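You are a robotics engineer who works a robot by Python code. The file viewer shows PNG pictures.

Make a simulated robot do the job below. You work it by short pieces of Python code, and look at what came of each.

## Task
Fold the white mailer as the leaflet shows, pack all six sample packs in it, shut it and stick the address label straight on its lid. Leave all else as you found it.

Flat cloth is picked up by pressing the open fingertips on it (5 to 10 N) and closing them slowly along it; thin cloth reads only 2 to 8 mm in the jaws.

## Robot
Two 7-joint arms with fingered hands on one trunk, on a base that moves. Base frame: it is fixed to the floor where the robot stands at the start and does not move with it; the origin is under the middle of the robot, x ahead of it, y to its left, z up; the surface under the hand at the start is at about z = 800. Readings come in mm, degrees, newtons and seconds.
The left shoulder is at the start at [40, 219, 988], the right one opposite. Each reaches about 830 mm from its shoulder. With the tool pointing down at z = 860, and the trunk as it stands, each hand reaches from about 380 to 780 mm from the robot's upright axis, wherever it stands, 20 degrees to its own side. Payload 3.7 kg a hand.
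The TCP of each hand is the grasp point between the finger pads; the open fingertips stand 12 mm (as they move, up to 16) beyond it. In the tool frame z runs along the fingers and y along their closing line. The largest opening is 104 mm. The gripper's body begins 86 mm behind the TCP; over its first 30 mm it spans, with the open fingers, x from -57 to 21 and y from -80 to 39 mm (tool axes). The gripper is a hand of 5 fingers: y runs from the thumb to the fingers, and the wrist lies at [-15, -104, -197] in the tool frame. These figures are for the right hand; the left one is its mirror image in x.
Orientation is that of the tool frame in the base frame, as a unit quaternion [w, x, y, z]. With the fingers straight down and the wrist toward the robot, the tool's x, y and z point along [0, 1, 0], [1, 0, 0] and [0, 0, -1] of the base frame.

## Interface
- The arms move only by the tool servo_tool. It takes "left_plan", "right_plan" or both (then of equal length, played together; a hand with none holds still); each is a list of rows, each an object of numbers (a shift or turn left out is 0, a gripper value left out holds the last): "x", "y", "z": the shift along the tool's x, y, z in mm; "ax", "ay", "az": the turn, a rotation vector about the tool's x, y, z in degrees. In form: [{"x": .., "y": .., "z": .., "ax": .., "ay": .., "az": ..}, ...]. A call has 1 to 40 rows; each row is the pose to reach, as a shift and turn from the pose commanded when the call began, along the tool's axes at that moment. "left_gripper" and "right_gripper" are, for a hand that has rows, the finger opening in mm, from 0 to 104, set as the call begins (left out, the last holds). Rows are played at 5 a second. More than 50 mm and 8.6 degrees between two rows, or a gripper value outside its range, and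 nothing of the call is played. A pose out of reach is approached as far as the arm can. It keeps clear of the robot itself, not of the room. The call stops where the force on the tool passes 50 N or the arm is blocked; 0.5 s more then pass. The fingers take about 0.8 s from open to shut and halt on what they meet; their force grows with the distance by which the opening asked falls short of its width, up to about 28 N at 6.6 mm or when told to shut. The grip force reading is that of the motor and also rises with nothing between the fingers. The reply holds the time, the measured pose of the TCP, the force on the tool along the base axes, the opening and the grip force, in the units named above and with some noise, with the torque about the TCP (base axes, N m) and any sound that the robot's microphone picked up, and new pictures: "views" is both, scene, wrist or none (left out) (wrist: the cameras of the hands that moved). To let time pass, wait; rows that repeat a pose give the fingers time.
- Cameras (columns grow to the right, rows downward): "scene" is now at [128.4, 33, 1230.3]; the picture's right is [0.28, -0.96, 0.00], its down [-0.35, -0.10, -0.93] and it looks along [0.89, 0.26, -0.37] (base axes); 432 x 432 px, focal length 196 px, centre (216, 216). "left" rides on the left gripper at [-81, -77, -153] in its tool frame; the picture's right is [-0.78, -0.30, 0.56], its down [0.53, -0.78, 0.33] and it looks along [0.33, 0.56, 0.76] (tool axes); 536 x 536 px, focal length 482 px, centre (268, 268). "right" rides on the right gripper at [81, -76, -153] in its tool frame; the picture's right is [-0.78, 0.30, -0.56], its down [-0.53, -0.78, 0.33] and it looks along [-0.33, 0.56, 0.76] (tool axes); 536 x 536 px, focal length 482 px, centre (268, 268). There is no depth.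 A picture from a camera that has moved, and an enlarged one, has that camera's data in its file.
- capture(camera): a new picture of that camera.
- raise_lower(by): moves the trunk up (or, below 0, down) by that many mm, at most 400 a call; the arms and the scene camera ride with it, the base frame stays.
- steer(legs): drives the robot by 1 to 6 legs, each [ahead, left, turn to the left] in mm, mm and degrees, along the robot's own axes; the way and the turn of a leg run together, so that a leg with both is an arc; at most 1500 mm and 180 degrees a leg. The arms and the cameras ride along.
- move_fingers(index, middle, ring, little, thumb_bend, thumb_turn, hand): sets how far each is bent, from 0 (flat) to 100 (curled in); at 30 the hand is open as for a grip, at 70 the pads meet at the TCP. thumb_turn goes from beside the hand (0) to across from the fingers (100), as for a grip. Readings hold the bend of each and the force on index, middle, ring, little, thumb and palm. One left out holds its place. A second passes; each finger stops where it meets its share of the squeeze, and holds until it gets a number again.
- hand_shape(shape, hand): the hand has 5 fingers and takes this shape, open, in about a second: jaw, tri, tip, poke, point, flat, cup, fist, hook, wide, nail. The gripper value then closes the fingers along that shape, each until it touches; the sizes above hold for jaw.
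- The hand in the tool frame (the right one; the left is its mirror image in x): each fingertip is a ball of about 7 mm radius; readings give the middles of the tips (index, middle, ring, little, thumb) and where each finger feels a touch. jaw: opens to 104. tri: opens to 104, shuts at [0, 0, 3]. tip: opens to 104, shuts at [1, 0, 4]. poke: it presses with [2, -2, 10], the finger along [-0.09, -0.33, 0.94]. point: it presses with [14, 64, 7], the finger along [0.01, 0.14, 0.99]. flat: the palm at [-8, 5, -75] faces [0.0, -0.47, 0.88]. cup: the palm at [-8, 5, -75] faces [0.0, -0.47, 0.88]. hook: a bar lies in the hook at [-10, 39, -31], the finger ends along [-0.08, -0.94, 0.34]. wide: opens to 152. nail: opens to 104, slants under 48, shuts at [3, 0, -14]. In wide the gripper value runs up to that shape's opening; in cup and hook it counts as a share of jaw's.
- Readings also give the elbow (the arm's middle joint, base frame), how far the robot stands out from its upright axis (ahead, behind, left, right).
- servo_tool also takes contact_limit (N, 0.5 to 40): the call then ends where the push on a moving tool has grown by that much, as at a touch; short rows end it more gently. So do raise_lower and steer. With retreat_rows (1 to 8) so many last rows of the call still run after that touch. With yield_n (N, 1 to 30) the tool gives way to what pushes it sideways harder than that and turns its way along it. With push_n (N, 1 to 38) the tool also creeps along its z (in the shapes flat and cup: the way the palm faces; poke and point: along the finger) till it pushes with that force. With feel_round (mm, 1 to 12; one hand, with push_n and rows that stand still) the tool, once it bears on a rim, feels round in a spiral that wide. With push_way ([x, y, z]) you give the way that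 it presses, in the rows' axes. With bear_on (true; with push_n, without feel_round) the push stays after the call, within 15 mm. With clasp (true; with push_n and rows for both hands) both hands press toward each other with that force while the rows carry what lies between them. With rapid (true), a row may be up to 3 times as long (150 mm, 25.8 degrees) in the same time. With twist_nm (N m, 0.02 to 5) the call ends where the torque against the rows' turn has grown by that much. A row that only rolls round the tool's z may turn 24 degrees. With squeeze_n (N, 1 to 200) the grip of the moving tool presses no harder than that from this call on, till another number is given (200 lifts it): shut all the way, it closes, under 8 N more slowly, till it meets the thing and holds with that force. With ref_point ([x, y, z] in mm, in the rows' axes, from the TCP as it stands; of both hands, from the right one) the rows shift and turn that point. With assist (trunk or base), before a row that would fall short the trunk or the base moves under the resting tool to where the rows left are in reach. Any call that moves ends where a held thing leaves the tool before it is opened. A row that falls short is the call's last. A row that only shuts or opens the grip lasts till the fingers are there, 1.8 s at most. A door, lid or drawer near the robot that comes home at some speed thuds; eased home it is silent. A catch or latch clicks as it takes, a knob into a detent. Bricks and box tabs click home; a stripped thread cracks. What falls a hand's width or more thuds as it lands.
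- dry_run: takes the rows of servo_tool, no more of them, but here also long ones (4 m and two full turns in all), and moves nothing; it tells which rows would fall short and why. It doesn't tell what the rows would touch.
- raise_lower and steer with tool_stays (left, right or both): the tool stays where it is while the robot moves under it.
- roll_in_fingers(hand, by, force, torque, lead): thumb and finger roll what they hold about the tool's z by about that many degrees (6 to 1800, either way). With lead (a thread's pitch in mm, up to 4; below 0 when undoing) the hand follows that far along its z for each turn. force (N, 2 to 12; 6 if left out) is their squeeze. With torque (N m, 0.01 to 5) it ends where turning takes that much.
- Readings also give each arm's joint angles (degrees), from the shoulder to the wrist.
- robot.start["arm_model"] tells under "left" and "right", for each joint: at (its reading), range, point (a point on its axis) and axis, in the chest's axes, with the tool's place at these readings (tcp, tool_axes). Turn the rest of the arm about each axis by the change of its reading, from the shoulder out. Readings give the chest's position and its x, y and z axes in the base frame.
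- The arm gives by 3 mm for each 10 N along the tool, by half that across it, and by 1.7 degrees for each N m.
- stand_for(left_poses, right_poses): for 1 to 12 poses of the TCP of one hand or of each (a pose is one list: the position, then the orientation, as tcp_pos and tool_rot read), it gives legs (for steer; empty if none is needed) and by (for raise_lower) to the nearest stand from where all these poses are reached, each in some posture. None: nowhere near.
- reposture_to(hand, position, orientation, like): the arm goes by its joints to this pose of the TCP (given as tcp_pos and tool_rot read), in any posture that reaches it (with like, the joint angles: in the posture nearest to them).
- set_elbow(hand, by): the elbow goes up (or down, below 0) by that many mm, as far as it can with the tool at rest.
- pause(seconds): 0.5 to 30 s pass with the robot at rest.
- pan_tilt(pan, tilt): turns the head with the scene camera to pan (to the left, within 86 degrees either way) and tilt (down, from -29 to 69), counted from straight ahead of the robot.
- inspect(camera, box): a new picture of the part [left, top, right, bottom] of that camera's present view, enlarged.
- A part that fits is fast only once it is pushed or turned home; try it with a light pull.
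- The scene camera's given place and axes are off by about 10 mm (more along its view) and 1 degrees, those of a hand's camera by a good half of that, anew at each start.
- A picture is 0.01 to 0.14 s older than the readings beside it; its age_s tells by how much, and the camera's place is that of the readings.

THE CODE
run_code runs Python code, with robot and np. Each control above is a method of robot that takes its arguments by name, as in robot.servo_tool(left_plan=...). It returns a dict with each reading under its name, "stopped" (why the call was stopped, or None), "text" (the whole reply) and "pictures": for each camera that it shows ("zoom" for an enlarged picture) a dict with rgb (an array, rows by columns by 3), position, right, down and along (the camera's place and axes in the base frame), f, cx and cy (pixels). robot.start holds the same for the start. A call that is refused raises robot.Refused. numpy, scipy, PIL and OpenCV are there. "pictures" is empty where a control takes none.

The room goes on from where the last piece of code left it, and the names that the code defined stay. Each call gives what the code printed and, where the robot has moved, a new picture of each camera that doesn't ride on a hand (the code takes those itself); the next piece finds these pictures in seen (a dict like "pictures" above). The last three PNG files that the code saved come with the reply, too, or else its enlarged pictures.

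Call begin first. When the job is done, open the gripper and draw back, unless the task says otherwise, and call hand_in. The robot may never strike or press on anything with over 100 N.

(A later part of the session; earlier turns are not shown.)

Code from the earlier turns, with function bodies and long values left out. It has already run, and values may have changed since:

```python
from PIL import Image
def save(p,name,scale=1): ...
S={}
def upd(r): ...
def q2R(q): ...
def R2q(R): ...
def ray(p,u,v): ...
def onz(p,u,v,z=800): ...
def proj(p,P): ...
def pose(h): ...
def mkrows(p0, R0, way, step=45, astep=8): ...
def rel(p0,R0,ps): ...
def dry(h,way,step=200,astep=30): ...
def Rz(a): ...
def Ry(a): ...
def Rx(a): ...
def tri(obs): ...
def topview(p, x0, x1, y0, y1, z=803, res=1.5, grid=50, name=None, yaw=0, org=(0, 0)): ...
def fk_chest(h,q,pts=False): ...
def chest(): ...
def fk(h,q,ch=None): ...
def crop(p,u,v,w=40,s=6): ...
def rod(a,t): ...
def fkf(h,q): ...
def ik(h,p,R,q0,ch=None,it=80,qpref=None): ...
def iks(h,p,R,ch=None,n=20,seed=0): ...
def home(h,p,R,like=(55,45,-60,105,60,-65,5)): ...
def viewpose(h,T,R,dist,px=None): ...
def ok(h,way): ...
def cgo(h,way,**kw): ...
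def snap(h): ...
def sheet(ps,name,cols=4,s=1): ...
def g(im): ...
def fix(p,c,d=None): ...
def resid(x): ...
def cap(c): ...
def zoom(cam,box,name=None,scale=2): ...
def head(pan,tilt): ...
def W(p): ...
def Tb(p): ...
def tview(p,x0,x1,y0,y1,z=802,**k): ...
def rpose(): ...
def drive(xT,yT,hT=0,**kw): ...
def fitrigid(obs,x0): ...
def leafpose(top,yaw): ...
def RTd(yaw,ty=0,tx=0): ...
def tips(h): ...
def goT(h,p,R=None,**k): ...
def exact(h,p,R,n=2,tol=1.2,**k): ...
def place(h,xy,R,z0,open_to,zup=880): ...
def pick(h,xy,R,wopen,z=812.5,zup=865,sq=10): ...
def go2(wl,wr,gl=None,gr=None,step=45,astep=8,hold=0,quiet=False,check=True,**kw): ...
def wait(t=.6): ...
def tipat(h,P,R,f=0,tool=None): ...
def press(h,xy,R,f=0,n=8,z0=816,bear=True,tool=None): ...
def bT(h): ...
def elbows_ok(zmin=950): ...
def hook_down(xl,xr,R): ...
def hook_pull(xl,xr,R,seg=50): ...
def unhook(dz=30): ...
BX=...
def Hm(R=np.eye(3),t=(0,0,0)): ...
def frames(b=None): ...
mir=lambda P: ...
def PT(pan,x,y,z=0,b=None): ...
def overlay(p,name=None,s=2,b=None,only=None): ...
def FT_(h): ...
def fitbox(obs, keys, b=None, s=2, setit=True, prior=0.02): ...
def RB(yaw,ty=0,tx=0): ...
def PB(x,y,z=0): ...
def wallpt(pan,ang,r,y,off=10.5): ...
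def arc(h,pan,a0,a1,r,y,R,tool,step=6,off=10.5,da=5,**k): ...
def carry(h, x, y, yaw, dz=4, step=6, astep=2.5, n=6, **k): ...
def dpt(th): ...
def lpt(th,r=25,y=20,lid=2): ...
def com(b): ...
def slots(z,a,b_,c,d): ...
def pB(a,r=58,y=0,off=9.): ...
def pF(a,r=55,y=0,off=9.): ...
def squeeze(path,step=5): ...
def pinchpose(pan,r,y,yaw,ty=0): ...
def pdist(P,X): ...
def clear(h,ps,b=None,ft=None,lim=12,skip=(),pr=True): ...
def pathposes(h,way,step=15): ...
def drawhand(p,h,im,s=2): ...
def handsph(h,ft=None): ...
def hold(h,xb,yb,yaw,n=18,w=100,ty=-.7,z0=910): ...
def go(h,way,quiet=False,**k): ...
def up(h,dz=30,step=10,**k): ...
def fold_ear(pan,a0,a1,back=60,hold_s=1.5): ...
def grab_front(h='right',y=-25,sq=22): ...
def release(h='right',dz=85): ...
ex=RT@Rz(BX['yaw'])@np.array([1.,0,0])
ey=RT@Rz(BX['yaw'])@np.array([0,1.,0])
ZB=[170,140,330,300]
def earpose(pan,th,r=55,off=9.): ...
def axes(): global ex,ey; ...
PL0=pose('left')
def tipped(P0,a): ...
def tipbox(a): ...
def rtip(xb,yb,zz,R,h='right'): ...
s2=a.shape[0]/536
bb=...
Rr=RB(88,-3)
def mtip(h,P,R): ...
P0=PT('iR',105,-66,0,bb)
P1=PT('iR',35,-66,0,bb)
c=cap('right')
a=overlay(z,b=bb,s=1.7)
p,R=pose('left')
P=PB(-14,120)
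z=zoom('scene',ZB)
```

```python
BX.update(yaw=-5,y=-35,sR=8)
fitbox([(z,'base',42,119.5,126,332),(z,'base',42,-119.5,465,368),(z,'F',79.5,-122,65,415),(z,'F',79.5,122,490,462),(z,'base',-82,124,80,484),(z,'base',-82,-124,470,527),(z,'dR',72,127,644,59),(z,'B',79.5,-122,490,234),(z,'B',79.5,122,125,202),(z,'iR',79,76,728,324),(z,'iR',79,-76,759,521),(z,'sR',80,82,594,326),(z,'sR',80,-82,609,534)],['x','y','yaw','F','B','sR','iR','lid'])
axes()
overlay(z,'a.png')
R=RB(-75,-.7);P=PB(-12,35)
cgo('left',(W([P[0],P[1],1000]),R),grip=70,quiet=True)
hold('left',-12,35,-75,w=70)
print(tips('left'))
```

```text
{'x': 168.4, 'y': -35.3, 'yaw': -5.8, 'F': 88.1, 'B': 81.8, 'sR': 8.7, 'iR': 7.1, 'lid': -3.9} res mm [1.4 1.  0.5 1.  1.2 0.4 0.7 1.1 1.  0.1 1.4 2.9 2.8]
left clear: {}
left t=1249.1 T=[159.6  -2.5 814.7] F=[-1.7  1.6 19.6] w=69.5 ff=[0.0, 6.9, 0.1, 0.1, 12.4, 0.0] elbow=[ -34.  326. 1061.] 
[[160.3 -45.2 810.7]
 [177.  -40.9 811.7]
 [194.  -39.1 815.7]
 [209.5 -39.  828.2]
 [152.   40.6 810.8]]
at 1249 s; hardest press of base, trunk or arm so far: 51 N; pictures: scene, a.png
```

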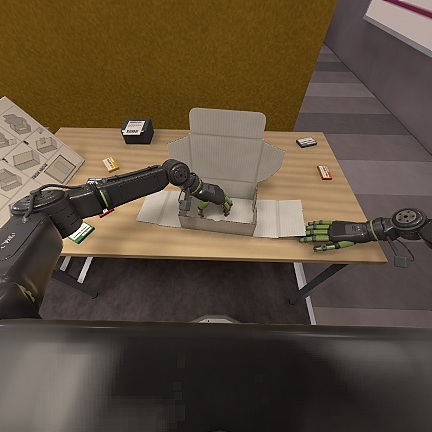

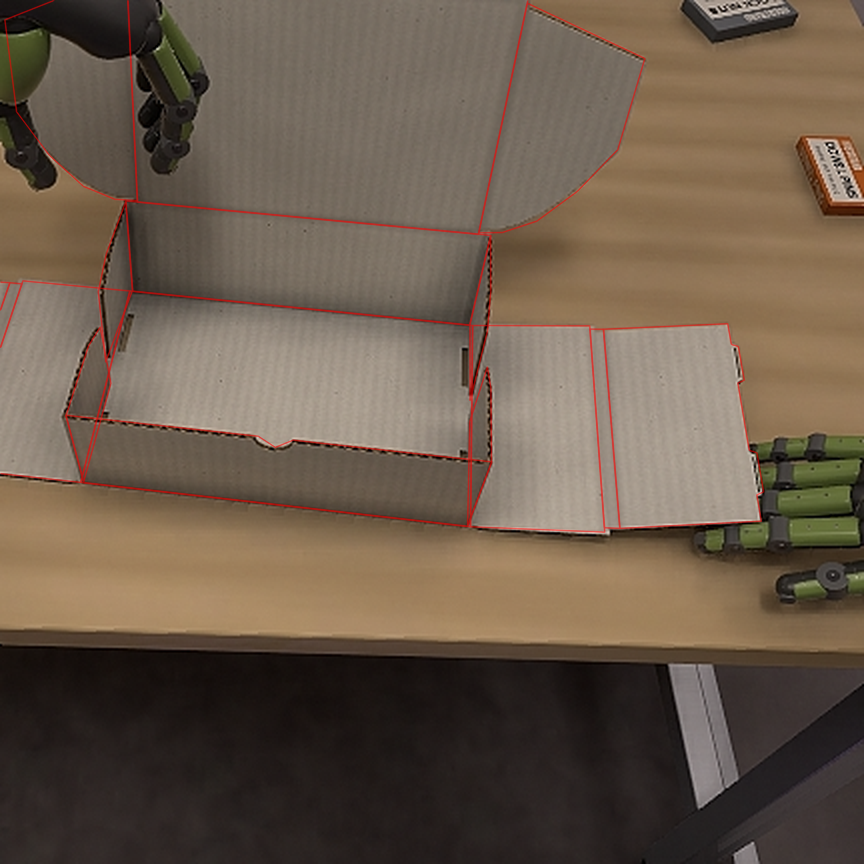

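```python
def sidept(sd,xb,u,zr): return PB(xb,(1 if sd=='L' else -1)*(124-u),zr)
def inbox(P): 
    v=np.linalg.inv(frames()['base'])@np.r_[P,1];return v[:3]
print([inbox(t).round() for t in tips('right')])
Rr=RB(88,-3)
way=[]
for th in np.linspace(8,86,14):
    xb=np.interp(th,[8,35],[-50,-8]);r_=np.interp(th,[8,30,86],[130,125,140])
    way.append(mtip('right',sidept('R',xb,-r_*np.cos(np.radians(th)),r_*np.sin(np.radians(th))),Rr))
r=cgo('right',way,step=8,contact_limit=5)
print([inbox(t).round() for t in tips('right')],bT('left'))
z=zoom('scene',ZB);overlay(z,'a.png',b=dict(BX,sR=88,tR=3,iR=3))
```

```text
[array([ -81., -267.,   11.]), array([ -56., -260.,    7.]), array([ -37., -273.,   11.]), array([ -19., -300.,   22.]), array([-116., -300.,   31.])]
right t=1258.9 T=[ 122.4 -270.   918. ] F=[0.  0.  0.4] w=96.3 ff=[0.0, 0.8, 0.1, 0.1, 0.1, 0.0] elbow=[-141. -512. 1123.] 
[array([ -31., -143.,  145.]), array([  -8., -132.,  142.]), array([  13., -142.,  145.]), array([  35., -167.,  155.]), array([ -61., -182.,  165.])] left t=1258.9 T=[160.9  -3.6 813.6] F=[-2.3  2.3 17.3] w=67.8 ff=[0.0, 4.1, 0.0, 0.0, 13.2, 0.0] elbow=[ -34.  326. 1061.]
at 1259 s; hardest press of base, trunk or arm so far: 51 N; pictures: scene, a.png
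```

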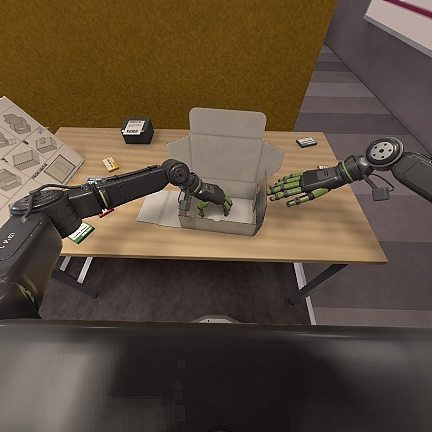

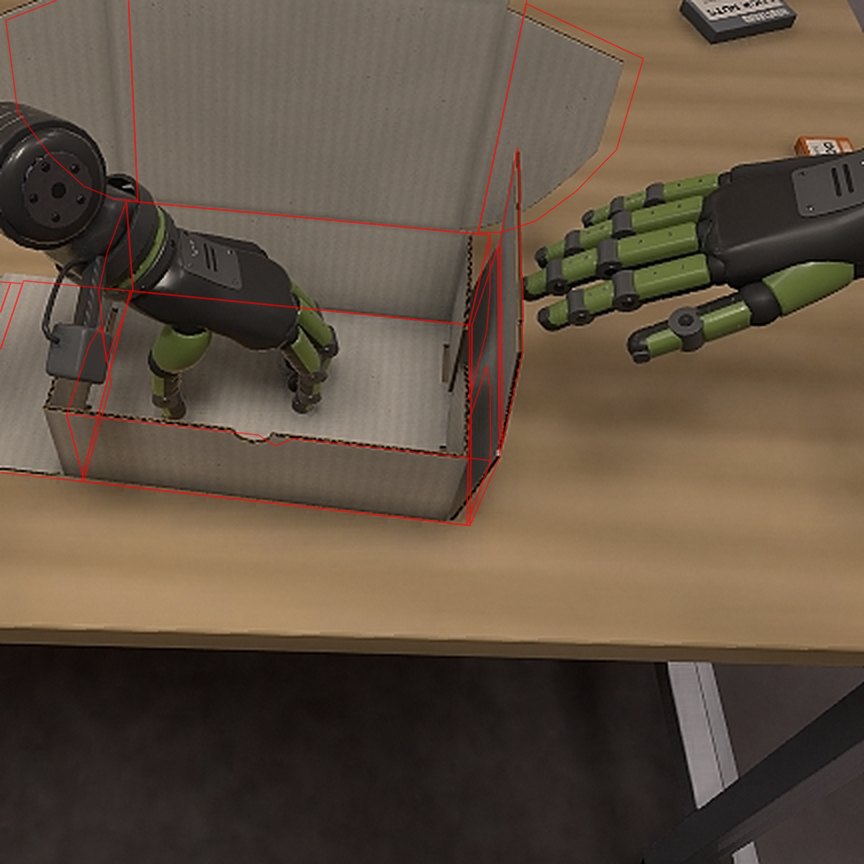

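```python
BX.update(sR=80,tR=8,iR=8)
fitbox([(z,'F',79.5,-122,46,408),(z,'F',79.5,122,467,456),(z,'base',-82,124,62,474),(z,'base',-82,-124,451,519),(z,'base',42,-119.5,446,363),(z,'dR',72,127,623,62),(z,'B',79.5,-122,470,233),(z,'sR',80,-82,499,458),(z,'iR',79,-76,522,352),(z,'iR',79,76,518,150)],['x','y','yaw','F','B','sR','iR','tR','lid'])
axes();print([inbox(t).round() for t in tips('left')]);print([inbox(t).round() for t in tips('right')])
c=cap('left')
sheet([overlay(z,s=1.7),overlay(c,s=s2)],'a.png')
```

```text
{'x': 172.5, 'y': -22.7, 'yaw': -6.0, 'F': 87.6, 'B': 83.4, 'sR': 78.2, 'iR': 38.9, 'tR': -19.5, 'lid': -2.5} res mm [0.5 0.3 0.5 1.5 0.9 0.  0.6 1.6 0.2 0.2]
[array([ -8., -25.,   7.]), array([  8., -20.,   8.]), array([ 25., -15.,  12.]), array([ 40., -13.,  24.]), array([-25.,  58.,   8.])]
[array([ -34., -157.,  145.]), array([ -10., -145.,  142.]), array([  11., -155.,  145.]), array([  33., -180.,  155.]), array([ -63., -195.,  165.])]
at 1259 s; hardest press of base, trunk or arm so far: 51 N; pictures: a.png
```

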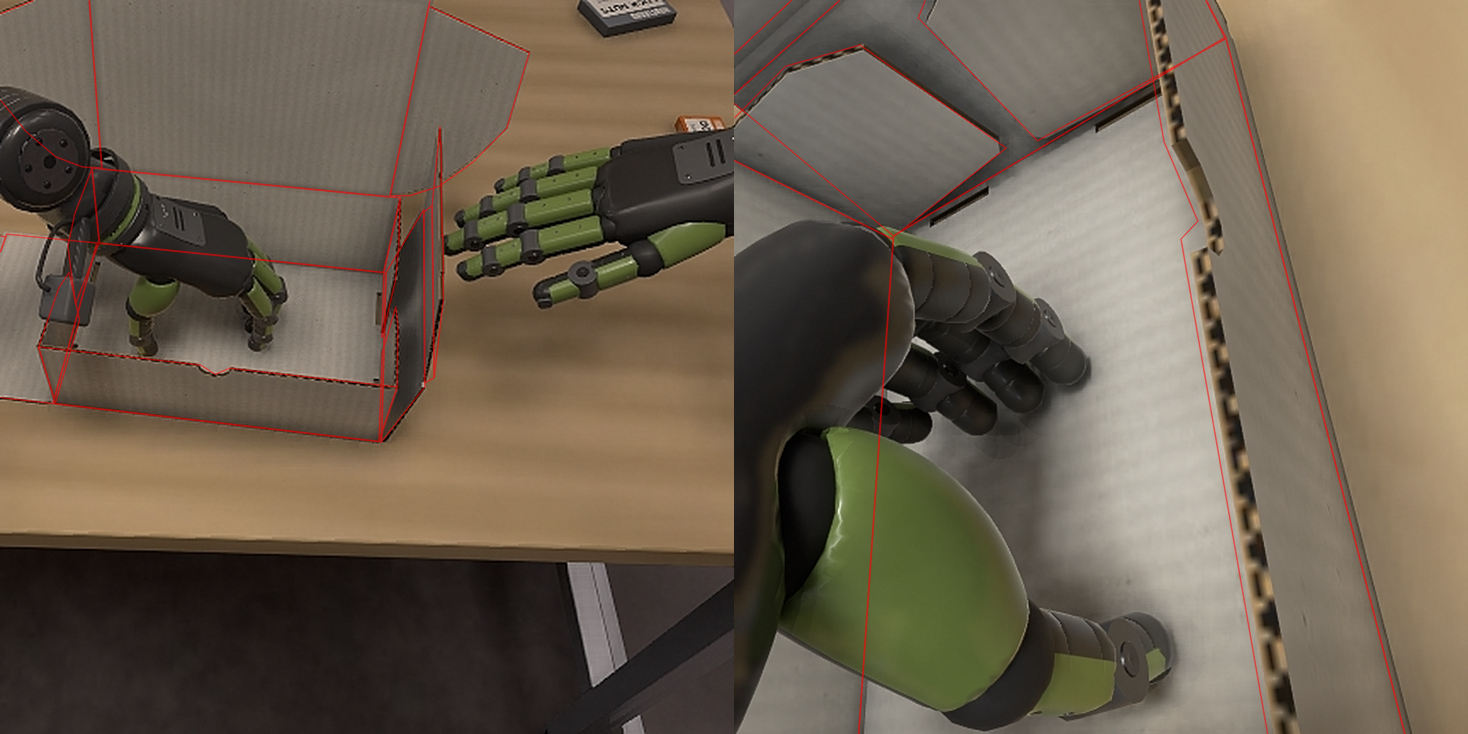

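```python
BX.update(tR=10,iR=9)
p,R=pose('right');cgo('right',(p-55*ey,R),step=10,quiet=True)
up('left',30)
R=RB(-75,-.7);P=PB(-12,50)
clear('left',pathposes('left',(W([P[0],P[1],840]),R)))
cgo('left',(W([P[0],P[1],840]),R),grip=55,step=10,hold=3,quiet=True)
def hold(h,xb,yb,yaw,n=18,w=100,ty=-.7,z0=910):
    R=RB(yaw,ty);P=PB(xb,yb)
    cgo(h,(W([P[0],P[1],z0]),R),grip=w,quiet=True,hold=3)
    clear(h,pathposes(h,(W([P[0],P[1],813]),R)),skip=('base','table'))
    r=go(h,(W([P[0],P[1],824]),R),step=10,quiet=True,contact_limit=3)
    if r['stopped']: raise RuntimeError('early touch '+bT(h))
    go(h,(W([P[0],P[1],803]),R),step=1.2,contact_limit=2,quiet=True)
    if S[h+'_elbow'][2]<930: raise RuntimeError('elbow low')
    go(h,pose(h),hold=7,push_n=n,push_way=[float(x) for x in R.T@np.array([0,0,-1.])],bear_on=True)
hold('left',-12,50,-75,w=55,z0=840)
print([inbox(t).round() for t in tips('left')])
z=zoom('scene',ZB);c=cap('left');b_=dict(BX,sR=65,tR=2,iR=2)
sheet([overlay(z,s=1.7,b=b_),overlay(c,s=s2,b=b_)],'a.png')
```

```text
left clear: {}
left clear: {}
left t=1270.5 T=[165.9  27.2 813.8] F=[-4.   2.9 18.8] w=55.6 ff=[3.7, 2.4, 0.0, 0.1, 12.5, 0.0] elbow=[ -38.  340. 1061.] 
[array([-9., 14.,  8.]), array([ 8., 18.,  8.]), array([25., 22., 12.]), array([40., 24., 23.]), array([-22.,  84.,   8.])]
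at 1270 s; hardest press of base, trunk or arm so far: 51 N; pictures: scene, a.png
```

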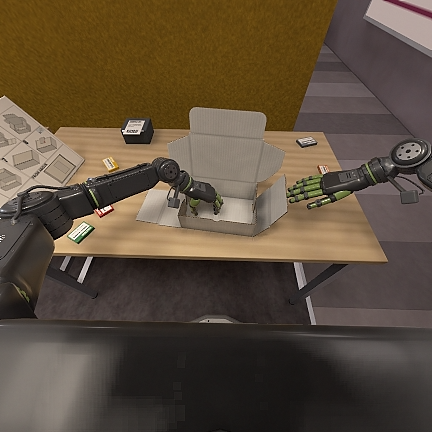

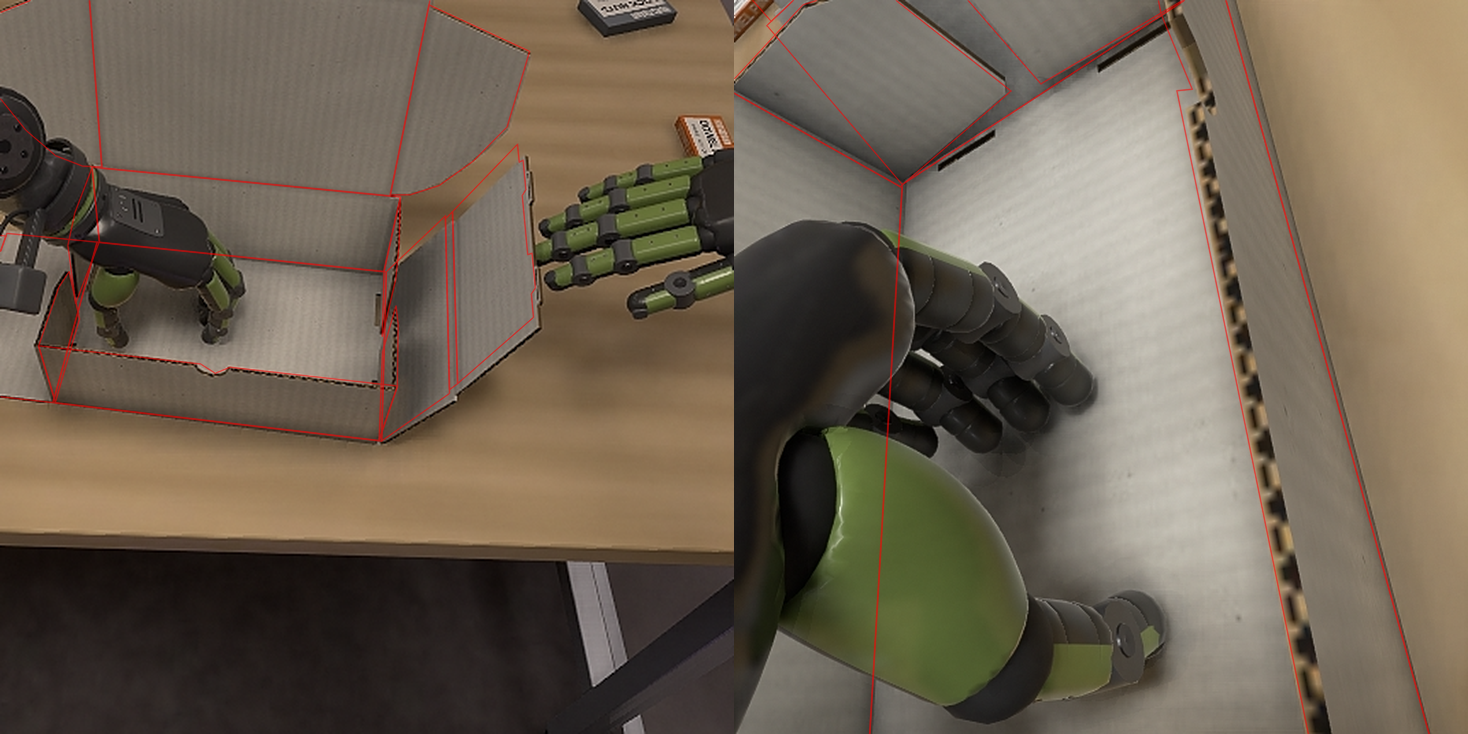

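```python
def rollpose(h,psi,rr=62,xb=-5):
    sd='R' if h=='right' else 'L';sg=1 if h=='right' else -1
    ty=np.interp(psi,[30,110],[-3,14])
    return mtip(h,sidept(sd,xb,4+rr*np.sin(np.radians(psi)),80+rr*np.cos(np.radians(psi))),RB(88*sg,ty))
way=[rollpose('right',a) for a in np.linspace(-15,60,9)]
print(ok('right',way+[rollpose('right',a) for a in(80,100,115)]))
r=cgo('right',way,step=7,contact_limit=8)
print([inbox(t).round() for t in tips('right')],bT('left'))
z=zoom('scene',ZB);c=cap('left');b_=dict(BX,sR=90,tR=45,iR=25)
sheet([overlay(z,s=1.7,b=b_),overlay(c,s=s2,b=b_)],'a.png')
```

```text
True
right t=1276.7 T=[ 137.3 -193.   901.8] F=[-1.1 -0.3  1.1] w=96.3 ff=[0.1, 2.1, 0.0, 0.0, 0.0, 0.0] elbow=[ -90. -471. 1109.] 
[array([-26., -76., 119.]), array([ -3., -65., 116.]), array([ 19., -75., 118.]), array([ 41., -98., 131.]), array([ -55., -111.,  143.])] left t=1276.7 T=[167.5  26.8 815.6] F=[-1.1  0.1 17.3] w=55.1 ff=[0.0, 3.1, 0.1, 0.1, 14.3, 0.0] elbow=[ -37.  340. 1061.]
at 1277 s; hardest press of base, trunk or arm so far: 51 N; pictures: scene, a.png
```

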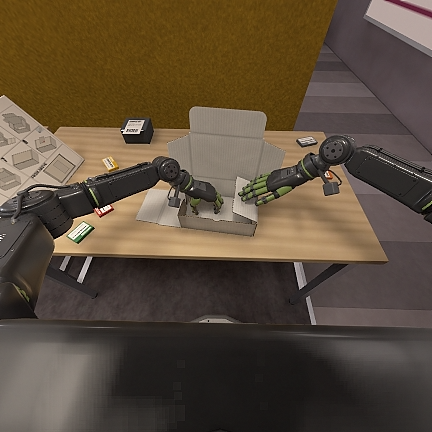

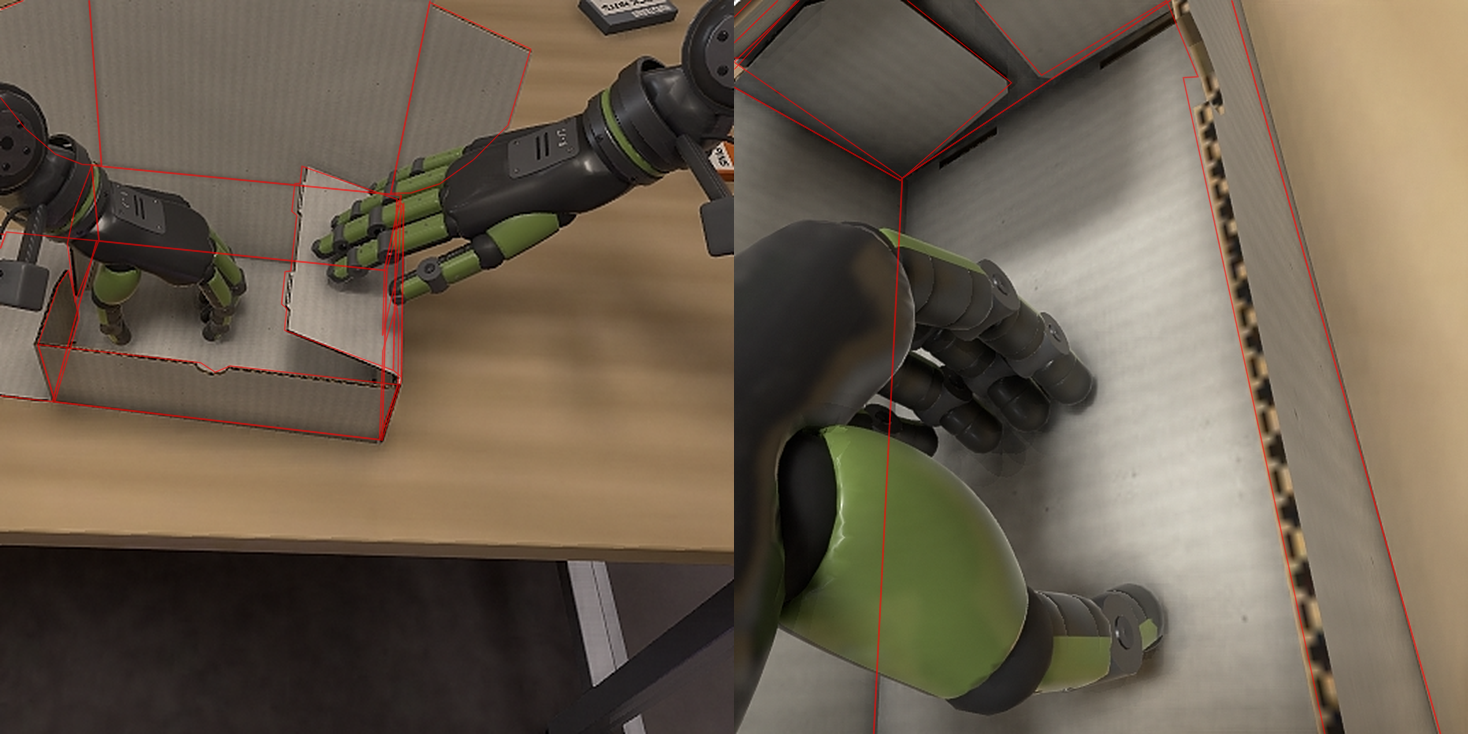

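```python
def rollpose(h,psi,rr=62,xb=-5):
    sd='R' if h=='right' else 'L';sg=1 if h=='right' else -1
    ty=np.interp(psi,[30,100,130],[-3,14,32])
    return mtip(h,sidept(sd,xb,4+rr*np.sin(np.radians(psi)),80+rr*np.cos(np.radians(psi))),RB(88*sg,ty))
way=[rollpose('right',a,rr=np.interp(a,[60,125],[62,64])) for a in np.linspace(68,125,8)]
r=cgo('right',way,step=7,astep=3,contact_limit=8)
print([inbox(t).round() for t in tips('right')],bT('left'))
z=zoom('scene',ZB);c=cap('left');b_=dict(BX,sR=90,tR=80,iR=58)
sheet([overlay(z,s=1.7,b=b_),overlay(c,s=s2,b=b_)],'a.png')
```

```text
right t=1279.6 T=[ 135.5 -190.   877.4] F=[0.1 0.3 2. ] w=96.3 ff=[0.1, 1.9, 0.1, 0.0, 0.1, 0.0] elbow=[ -33. -413. 1123.] 
[array([-28., -74.,  50.]), array([ -6., -67.,  41.]), array([ 16., -74.,  48.]), array([ 38., -89.,  70.]), array([-57., -96.,  88.])] left t=1279.6 T=[167.3  25.9 814.6] F=[-1.4 -0.4 17.8] w=55.2 ff=[0.1, 4.3, 0.0, 0.0, 13.0, 0.1] elbow=[ -37.  341. 1062.]
at 1280 s; hardest press of base, trunk or arm so far: 51 N; pictures: scene, a.png
```

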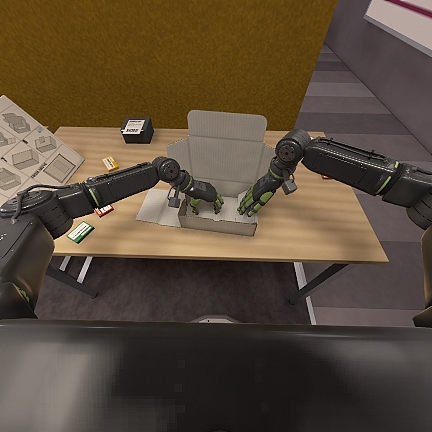

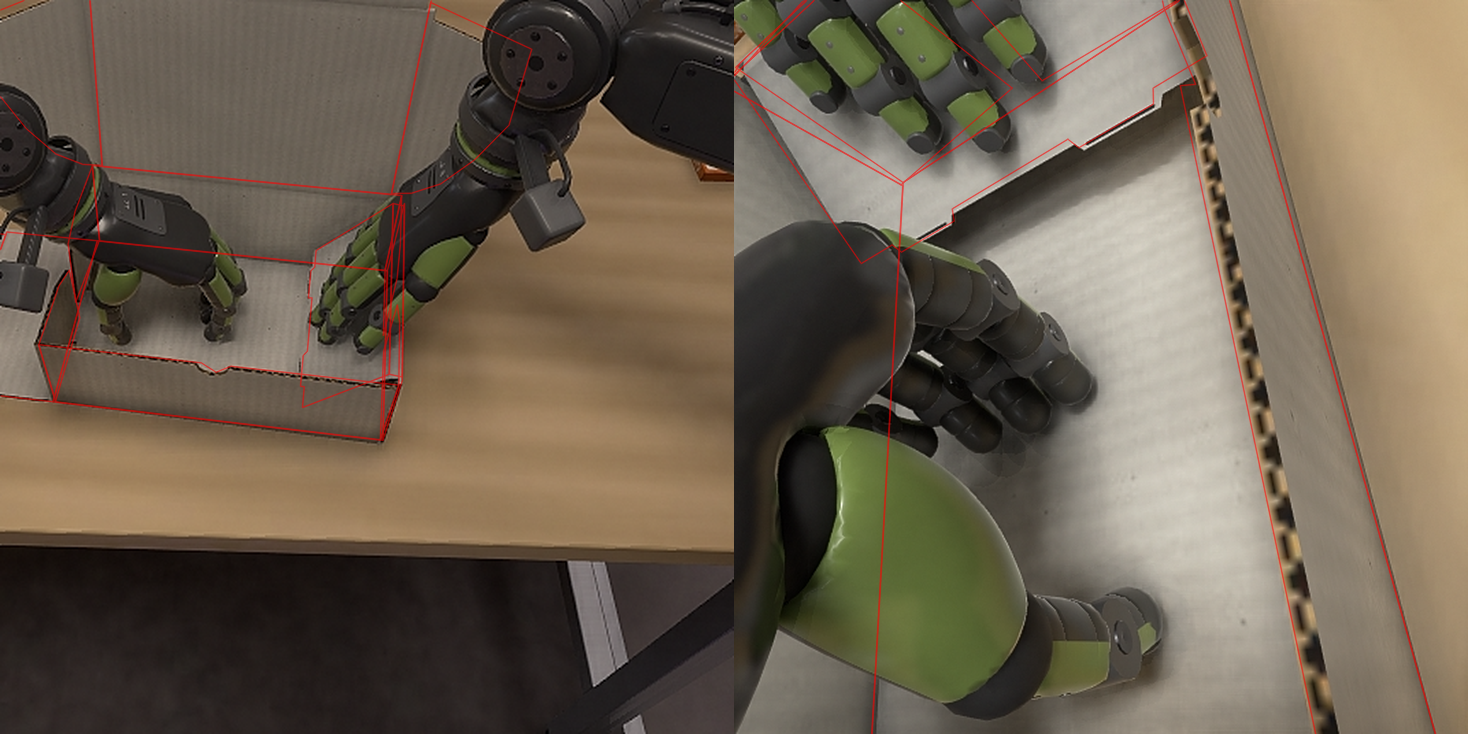

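```python
way=[rollpose('right',a) for a in (110,90,70,50,30)]
cgo('right',way,step=12,astep=5,quiet=True)
p,R=pose('right');cgo('right',(p+[0,0,50]-90*ey,R),quiet=True)
upd(robot.hand_shape(shape='jaw',hand='right'))
print(S['right_fingertips'],bT('right'))
z=zoom('scene',ZB);c=cap('left');b_=dict(BX,sR=70,tR=55,iR=35)
sheet([overlay(z,s=1.7,b=b_),overlay(c,s=s2,b=b_)],'a.png')
```

```text
[[7.4, 61.0, 1.9], [-11.3, 61.8, 3.7], [-28.2, 64.2, -0.9], [-43.6, 59.0, -20.0], [6.7, -53.9, 4.7]] right t=1284.1 T=[ 123.2 -303.4  960.6] F=[-0.2  0.1 -0.4] w=97.7 ff=[0.1, 0.0, 0.1, 0.1, 0.1, 0.0] elbow=[-154. -520. 1136.]
at 1284 s; hardest press of base, trunk or arm so far: 51 N; pictures: scene, a.png
```

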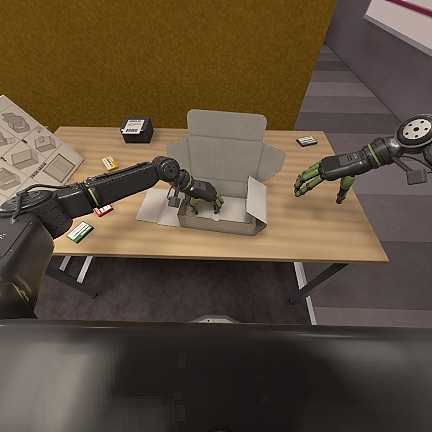

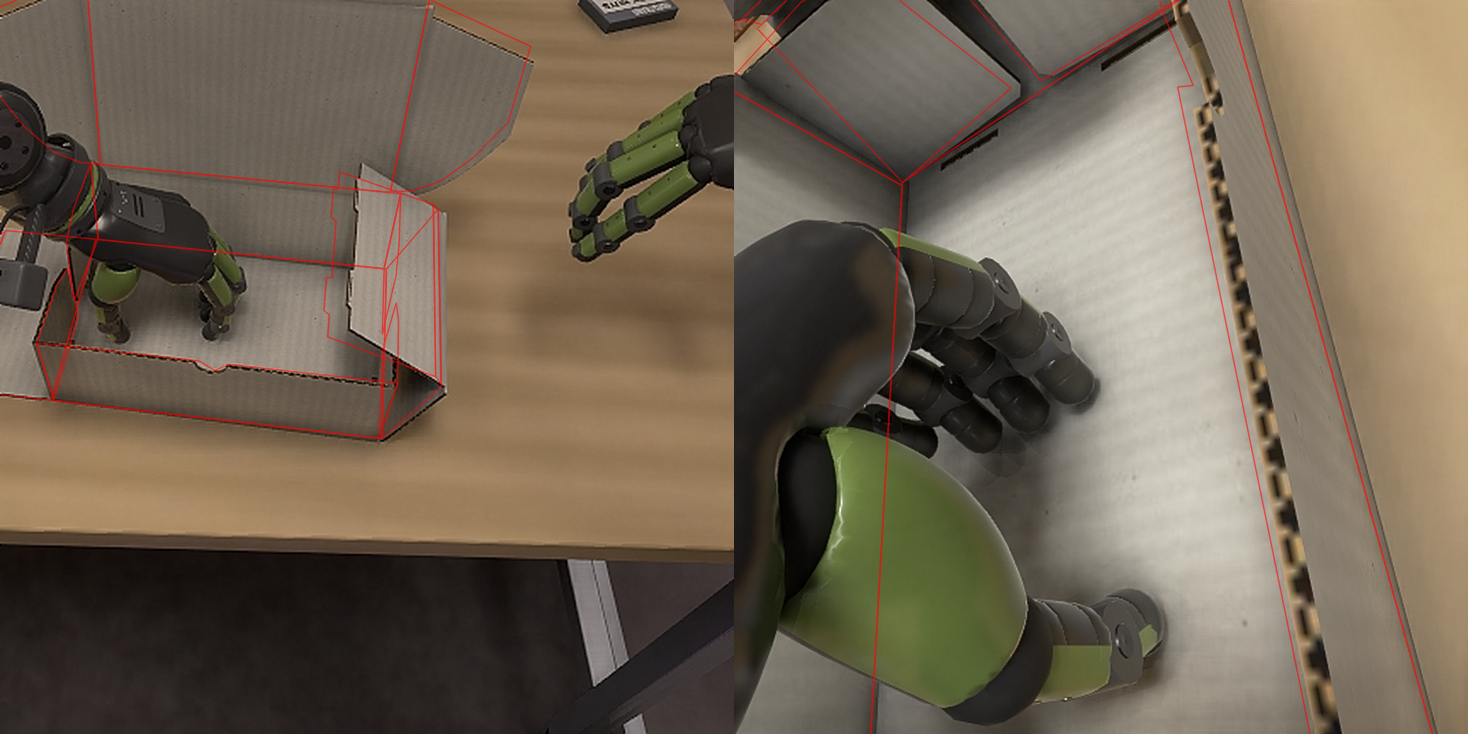

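```python
def jawpose(h,u,zr,xb=-8,ty=0):
    sd='R' if h=='right' else 'L';sg=1 if h=='right' else -1
    return (W(sidept(sd,xb,u,zr)),RB(90*sg,ty))
def fing(h,uf,zf,w=104,**k): return jawpose(h,uf-(w+15)/2,zf+4,**k)
BX.update(sR=68,tR=48,iR=30)
way=[fing('right',-15,165),fing('right',0,135)]
way2=[fing('right',*q) for q in[(8,120),(30,117),(50,110),(62,98),(66,82),(65,68),(61,55),(56,44)]]
print(ok('right',way+way2+[jawpose('right',4,27)]))
cgo('right',way,grip=104,step=25,quiet=True)
r=cgo('right',way2,step=6,contact_limit=8)
print([inbox(t).round() for t in tips('right')],bT('left'))
z=zoom('scene',ZB);c=cap('right');b_=dict(BX,sR=90,tR=80,iR=58)
sheet([overlay(z,s=1.7,b=b_),overlay(c,s=s2,b=b_)],'a.png')
```

```text
True
right t=1291.8 T=[ 153.8 -147.9  852.2] F=[1.1 1.9 2. ] w=98.0 ff=[1.8, 1.0, 0.0, 0.0, 0.0, 0.1] elbow=[ -71. -439. 1074.] 
[array([-12., -68.,  46.]), array([  6., -67.,  46.]), array([ 22., -67.,  50.]), array([ 38., -69.,  69.]), array([  -6., -185.,   48.])] left t=1291.8 T=[167.3  26.8 815. ] F=[-1.8  1.  19.2] w=55.6 ff=[4.2, 0.0, 0.0, 0.0, 15.1, 0.1] elbow=[ -39.  338. 1062.]
at 1292 s; hardest press of base, trunk or arm so far: 51 N; pictures: scene, a.png
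```

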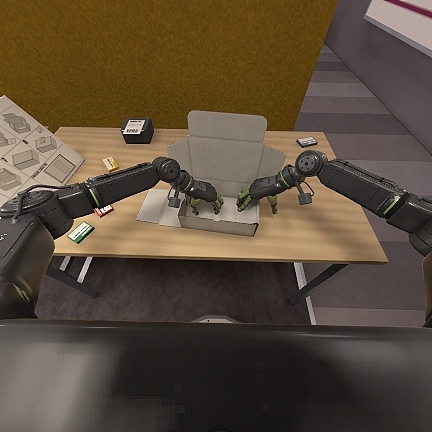

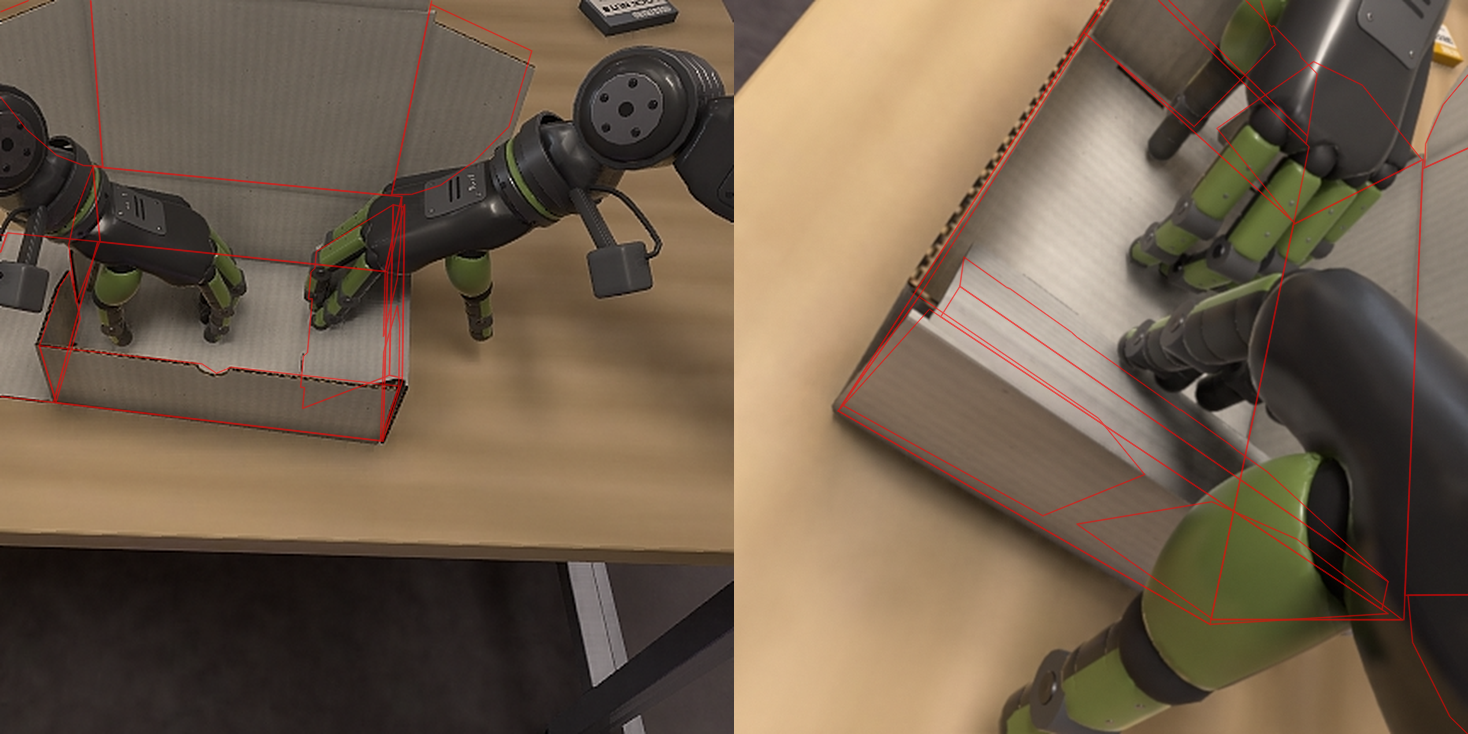

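```python
def snd(r): 
    return [l for l in r['text'].split('\n') if any(k in l.lower() for k in('sound','click','heard','thud','crack'))]
def closestep(h,w,uf,zf,**k):
    r=go(h,fing(h,uf,zf,w),grip=w,hold=2,quiet=True,**k);t=[inbox(q) for q in tips(h)]
    print(w,'mid',t[1].round(),'th',t[4].round(),'w',S[h+'_width'],S[h+'_finger forces'],np.round(FT_(h),1),snd(r));return r
for w,uf,zf in[(92,56,44),(82,56,44),(72,56,44),(62,56,44),(53,56,43),(46,50,37),(39,43,32)]: closestep('right',w,uf,zf,squeeze_n=25)
z=zoom('scene',ZB);c=cap('left');b_=dict(BX,sR=90,tR=85,iR=70)
sheet([overlay(z,s=1.7,b=b_),overlay(c,s=s2,b=b_)],'a.png')
```

```text
92 mid [  4. -68.  42.] th [  -8. -176.   43.] w 95.2 [0.8, 0.5, 0.0, 0.1, 0.1, 0.1] [1.1 1.5 0.2] []
82 mid [  3. -62.  43.] th [  -9. -159.   44.] w 86.9 [1.2, 0.0, 0.0, 0.1, 0.0, 0.0] [-0.1  1.   0.6] []
72 mid [  4. -65.  45.] th [  -7. -156.   44.] w 81.8 [1.3, 0.0, 0.0, 0.1, 0.1, 0.1] [-0.   0.4  0.2] []
62 mid [  1. -67.  44.] th [  -9. -145.   45.] w 65.4 [0.5, 0.8, 0.0, 0.0, 0.0, 0.0] [-0.1  1.5  0.3] []
53 mid [  3. -68.  42.] th [  -7. -134.   43.] w 53.9 [1.0, 0.3, 0.1, 0.0, 1.0, 0.0] [ 0.2  0.3 -0.2] []
46 mid [  1. -74.  37.] th [  -9. -132.   38.] w 41.8 [0.2, 0.0, 0.9, 0.0, 0.6, 0.1] [ 0.9 -0.6  1.2] []
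39 mid [  4. -83.  34.] th [  -8. -133.   36.] w 36.7 [0.8, 0.3, 0.4, 0.0, 1.1, 0.0] [-0.2 -0.4  2.2] []
at 1301 s; hardest press of base, trunk or arm so far: 51 N; pictures: scene, a.png
```

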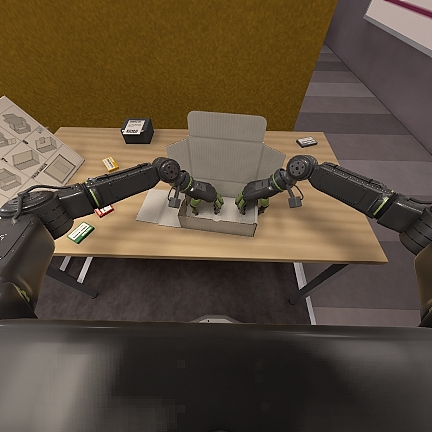

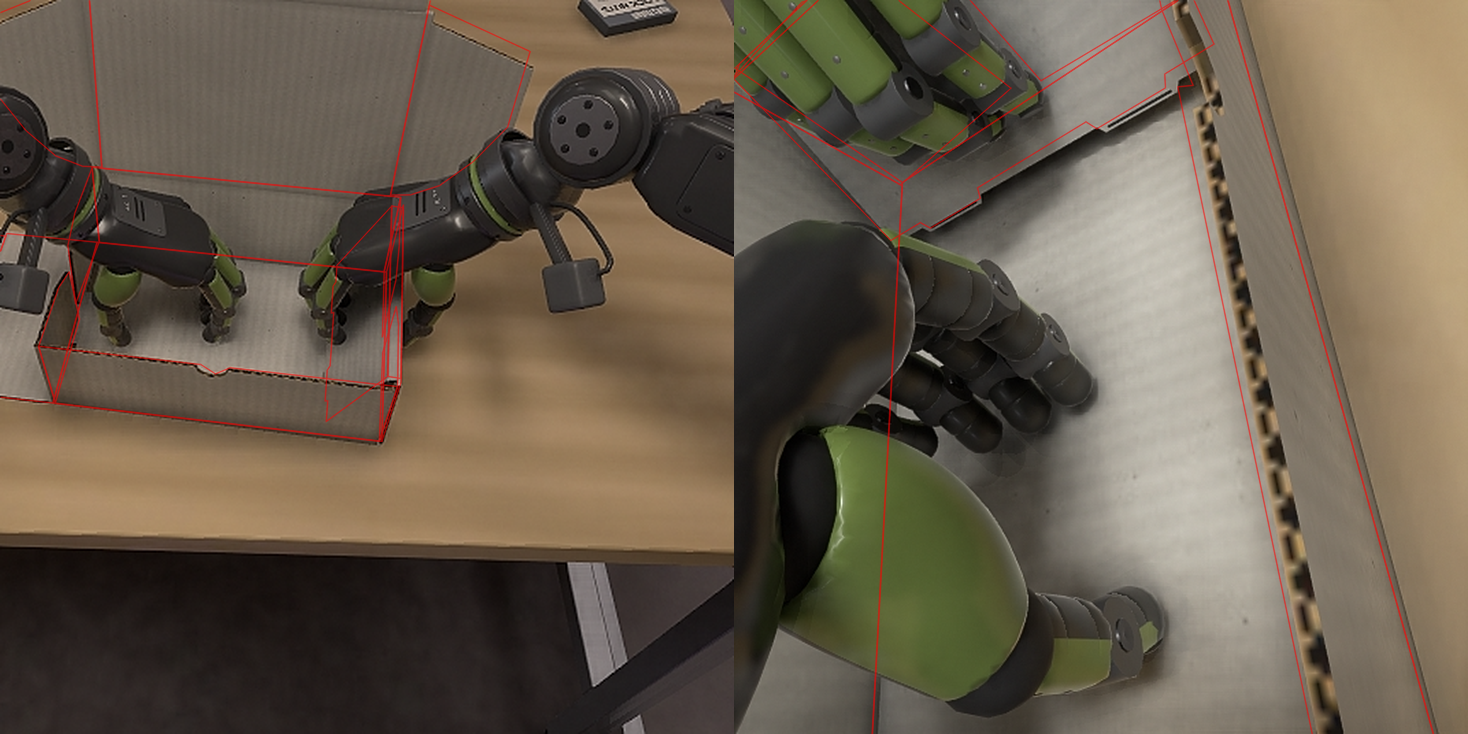

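```python
for w,uf,zf in[(32,37,29),(25,30,27),(18,23,26),(11,17,25)]: r=closestep('right',w,uf,zf,squeeze_n=25)
print(r['text'][:1500])
z=zoom('scene',ZB);c=cap('left');b_=dict(BX,sR=90,tR=90,iR=90)
sheet([overlay(z,s=1.7,b=b_),overlay(c,s=s2,b=b_)],'a.png')
```

```text
32 mid [  4. -91.  31.] th [  -6. -132.   32.] w 29.3 [1.6, 0.1, 0.0, 0.0, 4.0, 0.0] [-0.8 -2.8  2.9] []
25 mid [  4. -94.  27.] th [  -7. -131.   27.] w 25.2 [4.6, 1.7, 1.3, 0.1, 9.8, 0.1] [-0.5 -3.9  3.7] []
18 mid [  3. -97.  28.] th [  -8. -132.   29.] w 22.3 [11.3, 5.2, 3.0, 0.1, 18.6, 0.0] [2.1 1.5 3.9] []
11 mid [   4. -100.   28.] th [  -7. -131.   29.] w 20.6 [13.3, 7.0, 3.6, 0.1, 17.6, 0.1] [3.1 5.2 3.4] []
time_s: 1305.8
left_tcp_pos: [486.3, 75.5, 815.2]
left_tool_rot: [0.003, 0.999, 0.032, 0.004]
left_ft_force: [0.2, -0.2, 18.0]
left_mean force: [0.04, -0.43, 18.53]
left_still pressing with: 18
left_wrist_torque: [0.26, 0.11, 0.01]
left_width: 54.4
left_finger_force: 0.0
left_shape: jaw
left_bend: [49.0, 49.0, 48.0, 49.0, 50.0, 100.0]
left_finger forces: [5.6, 0.1, 0.1, 0.1, 12.6, 0.1]
left_fingertips: [[-5.7, 33.8, 2.6], [11.5, 34.4, 4.0], [28.3, 35.9, -0.2], [43.9, 37.1, -11.6], [0.8, -35.3, 2.4]]
left_touch: [[-10.3, 35.9, 11.4], -, -, -, [-4.6, -38.9, 11.0]]
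left_joint angles: [64.6, 29.3, -81.8, 79.0, 93.2, -50.8, -42.3]
left_elbow: [309.4, 408.4, 1065.3]
right_tcp_pos: [457.1, -88.6, 833.8]
right_tool_rot: [0.0, 0.098, 0.995, 0.0]
right_ft_force: [3.6, 4.9, 3.4]
right_mean force: [3.62, 5.07, 3.22]
right_wrist_torque: [0.14, -0.08, 0.04]
right_width: 20.6
right_finger_force: 25.4
right_shape: jaw
right_bend: [62.0, 62.0, 63.0, 65.0, 63.0, 100.0]
right_finger forces: [13.3, 7.0, 3.6, 0.1, 17.6, 0.1]
right_fingertips: [[6.0, 17.5, 3.2], [-11.4, 17.8, 3.1], [-28.2, 17.0, -0.8], [-41.9, 15.9, -12.1], [0.0, -13.2, 2.2]]
right_touch: [[5.8, 14.1, 4.0], [-10.5, 14.0, 3.8], [-27.2, 12.8, 1.4], -, [0.1, -9.5, 1.7]]
right_joint angles: [62.1, 41.3, -75.8, 85.9, 97.3, -57.1, -50.2]
right_elbow: [207.4, -358.8, 1070.0]
right joints allow a turn about the tool's z of: [200.0, -130.0]
trunk travel left (down, up): [-420.0, 52.0]
robot x, y, heading: [-18.0, 73.2, -4.8]
stands out: [5
at 1306 s; hardest press of base, trunk or arm so far: 51 N; pictures: scene, a.png
```

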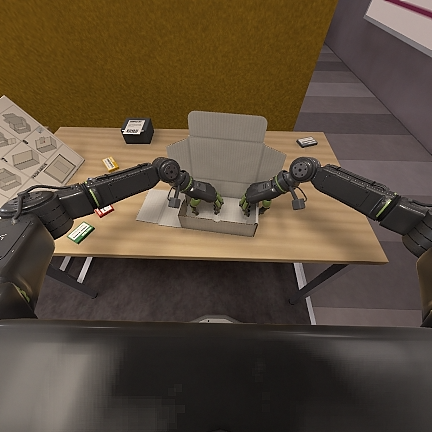

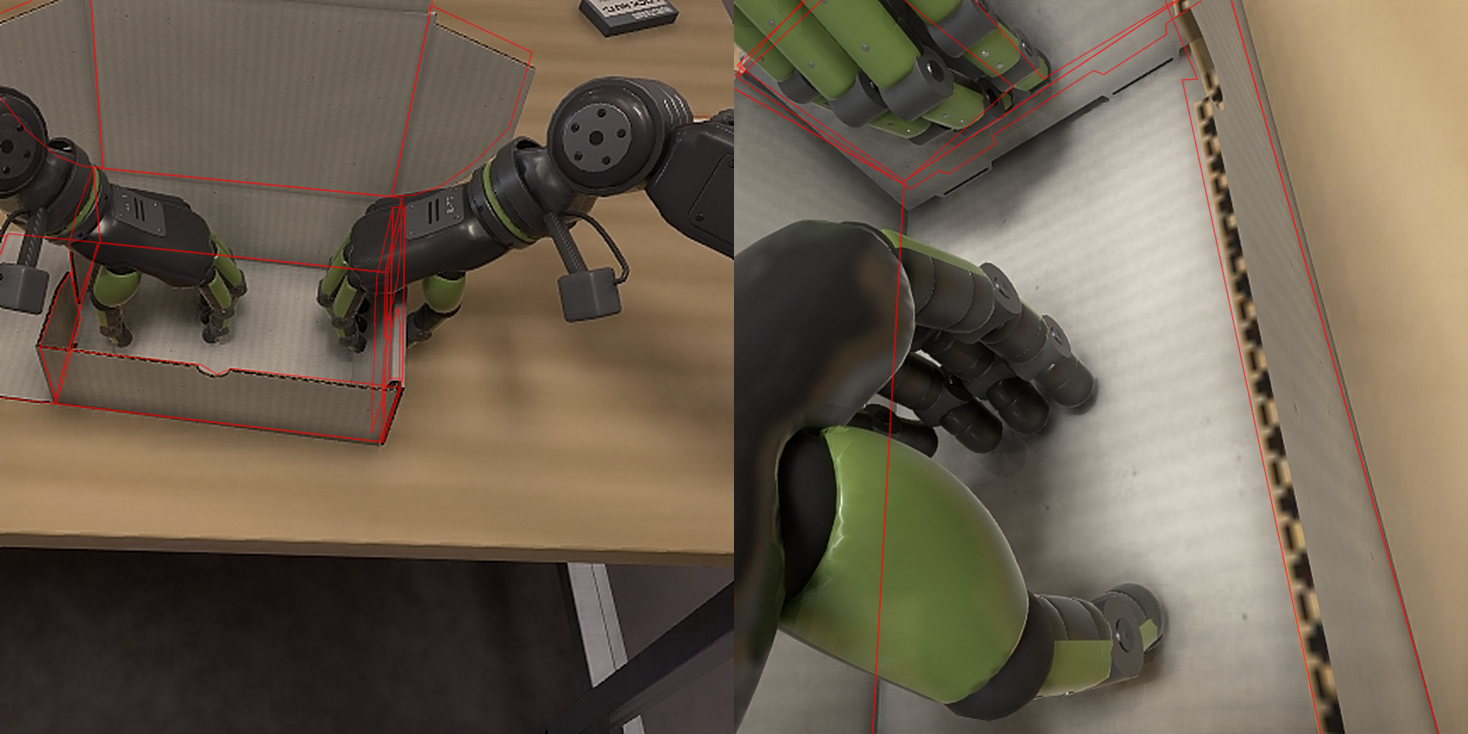

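```python
z1=zoom('left',[100,0,380,200]);z2=zoom('scene',[235,195,275,245]);c=cap('right')
sheet([np.array(Image.fromarray(z1['rgb']).resize((700,500))),np.array(Image.fromarray(z2['rgb']).resize((400,500))),np.array(Image.fromarray(c['rgb']).resize((500,500)))][:1],'a.png')
save(z2,'b.png',1.5);save(c,'c.png',1.5)
```

```text
at 1306 s; hardest press of base, trunk or arm so far: 51 N; pictures: a.png, b.png, c.png
```

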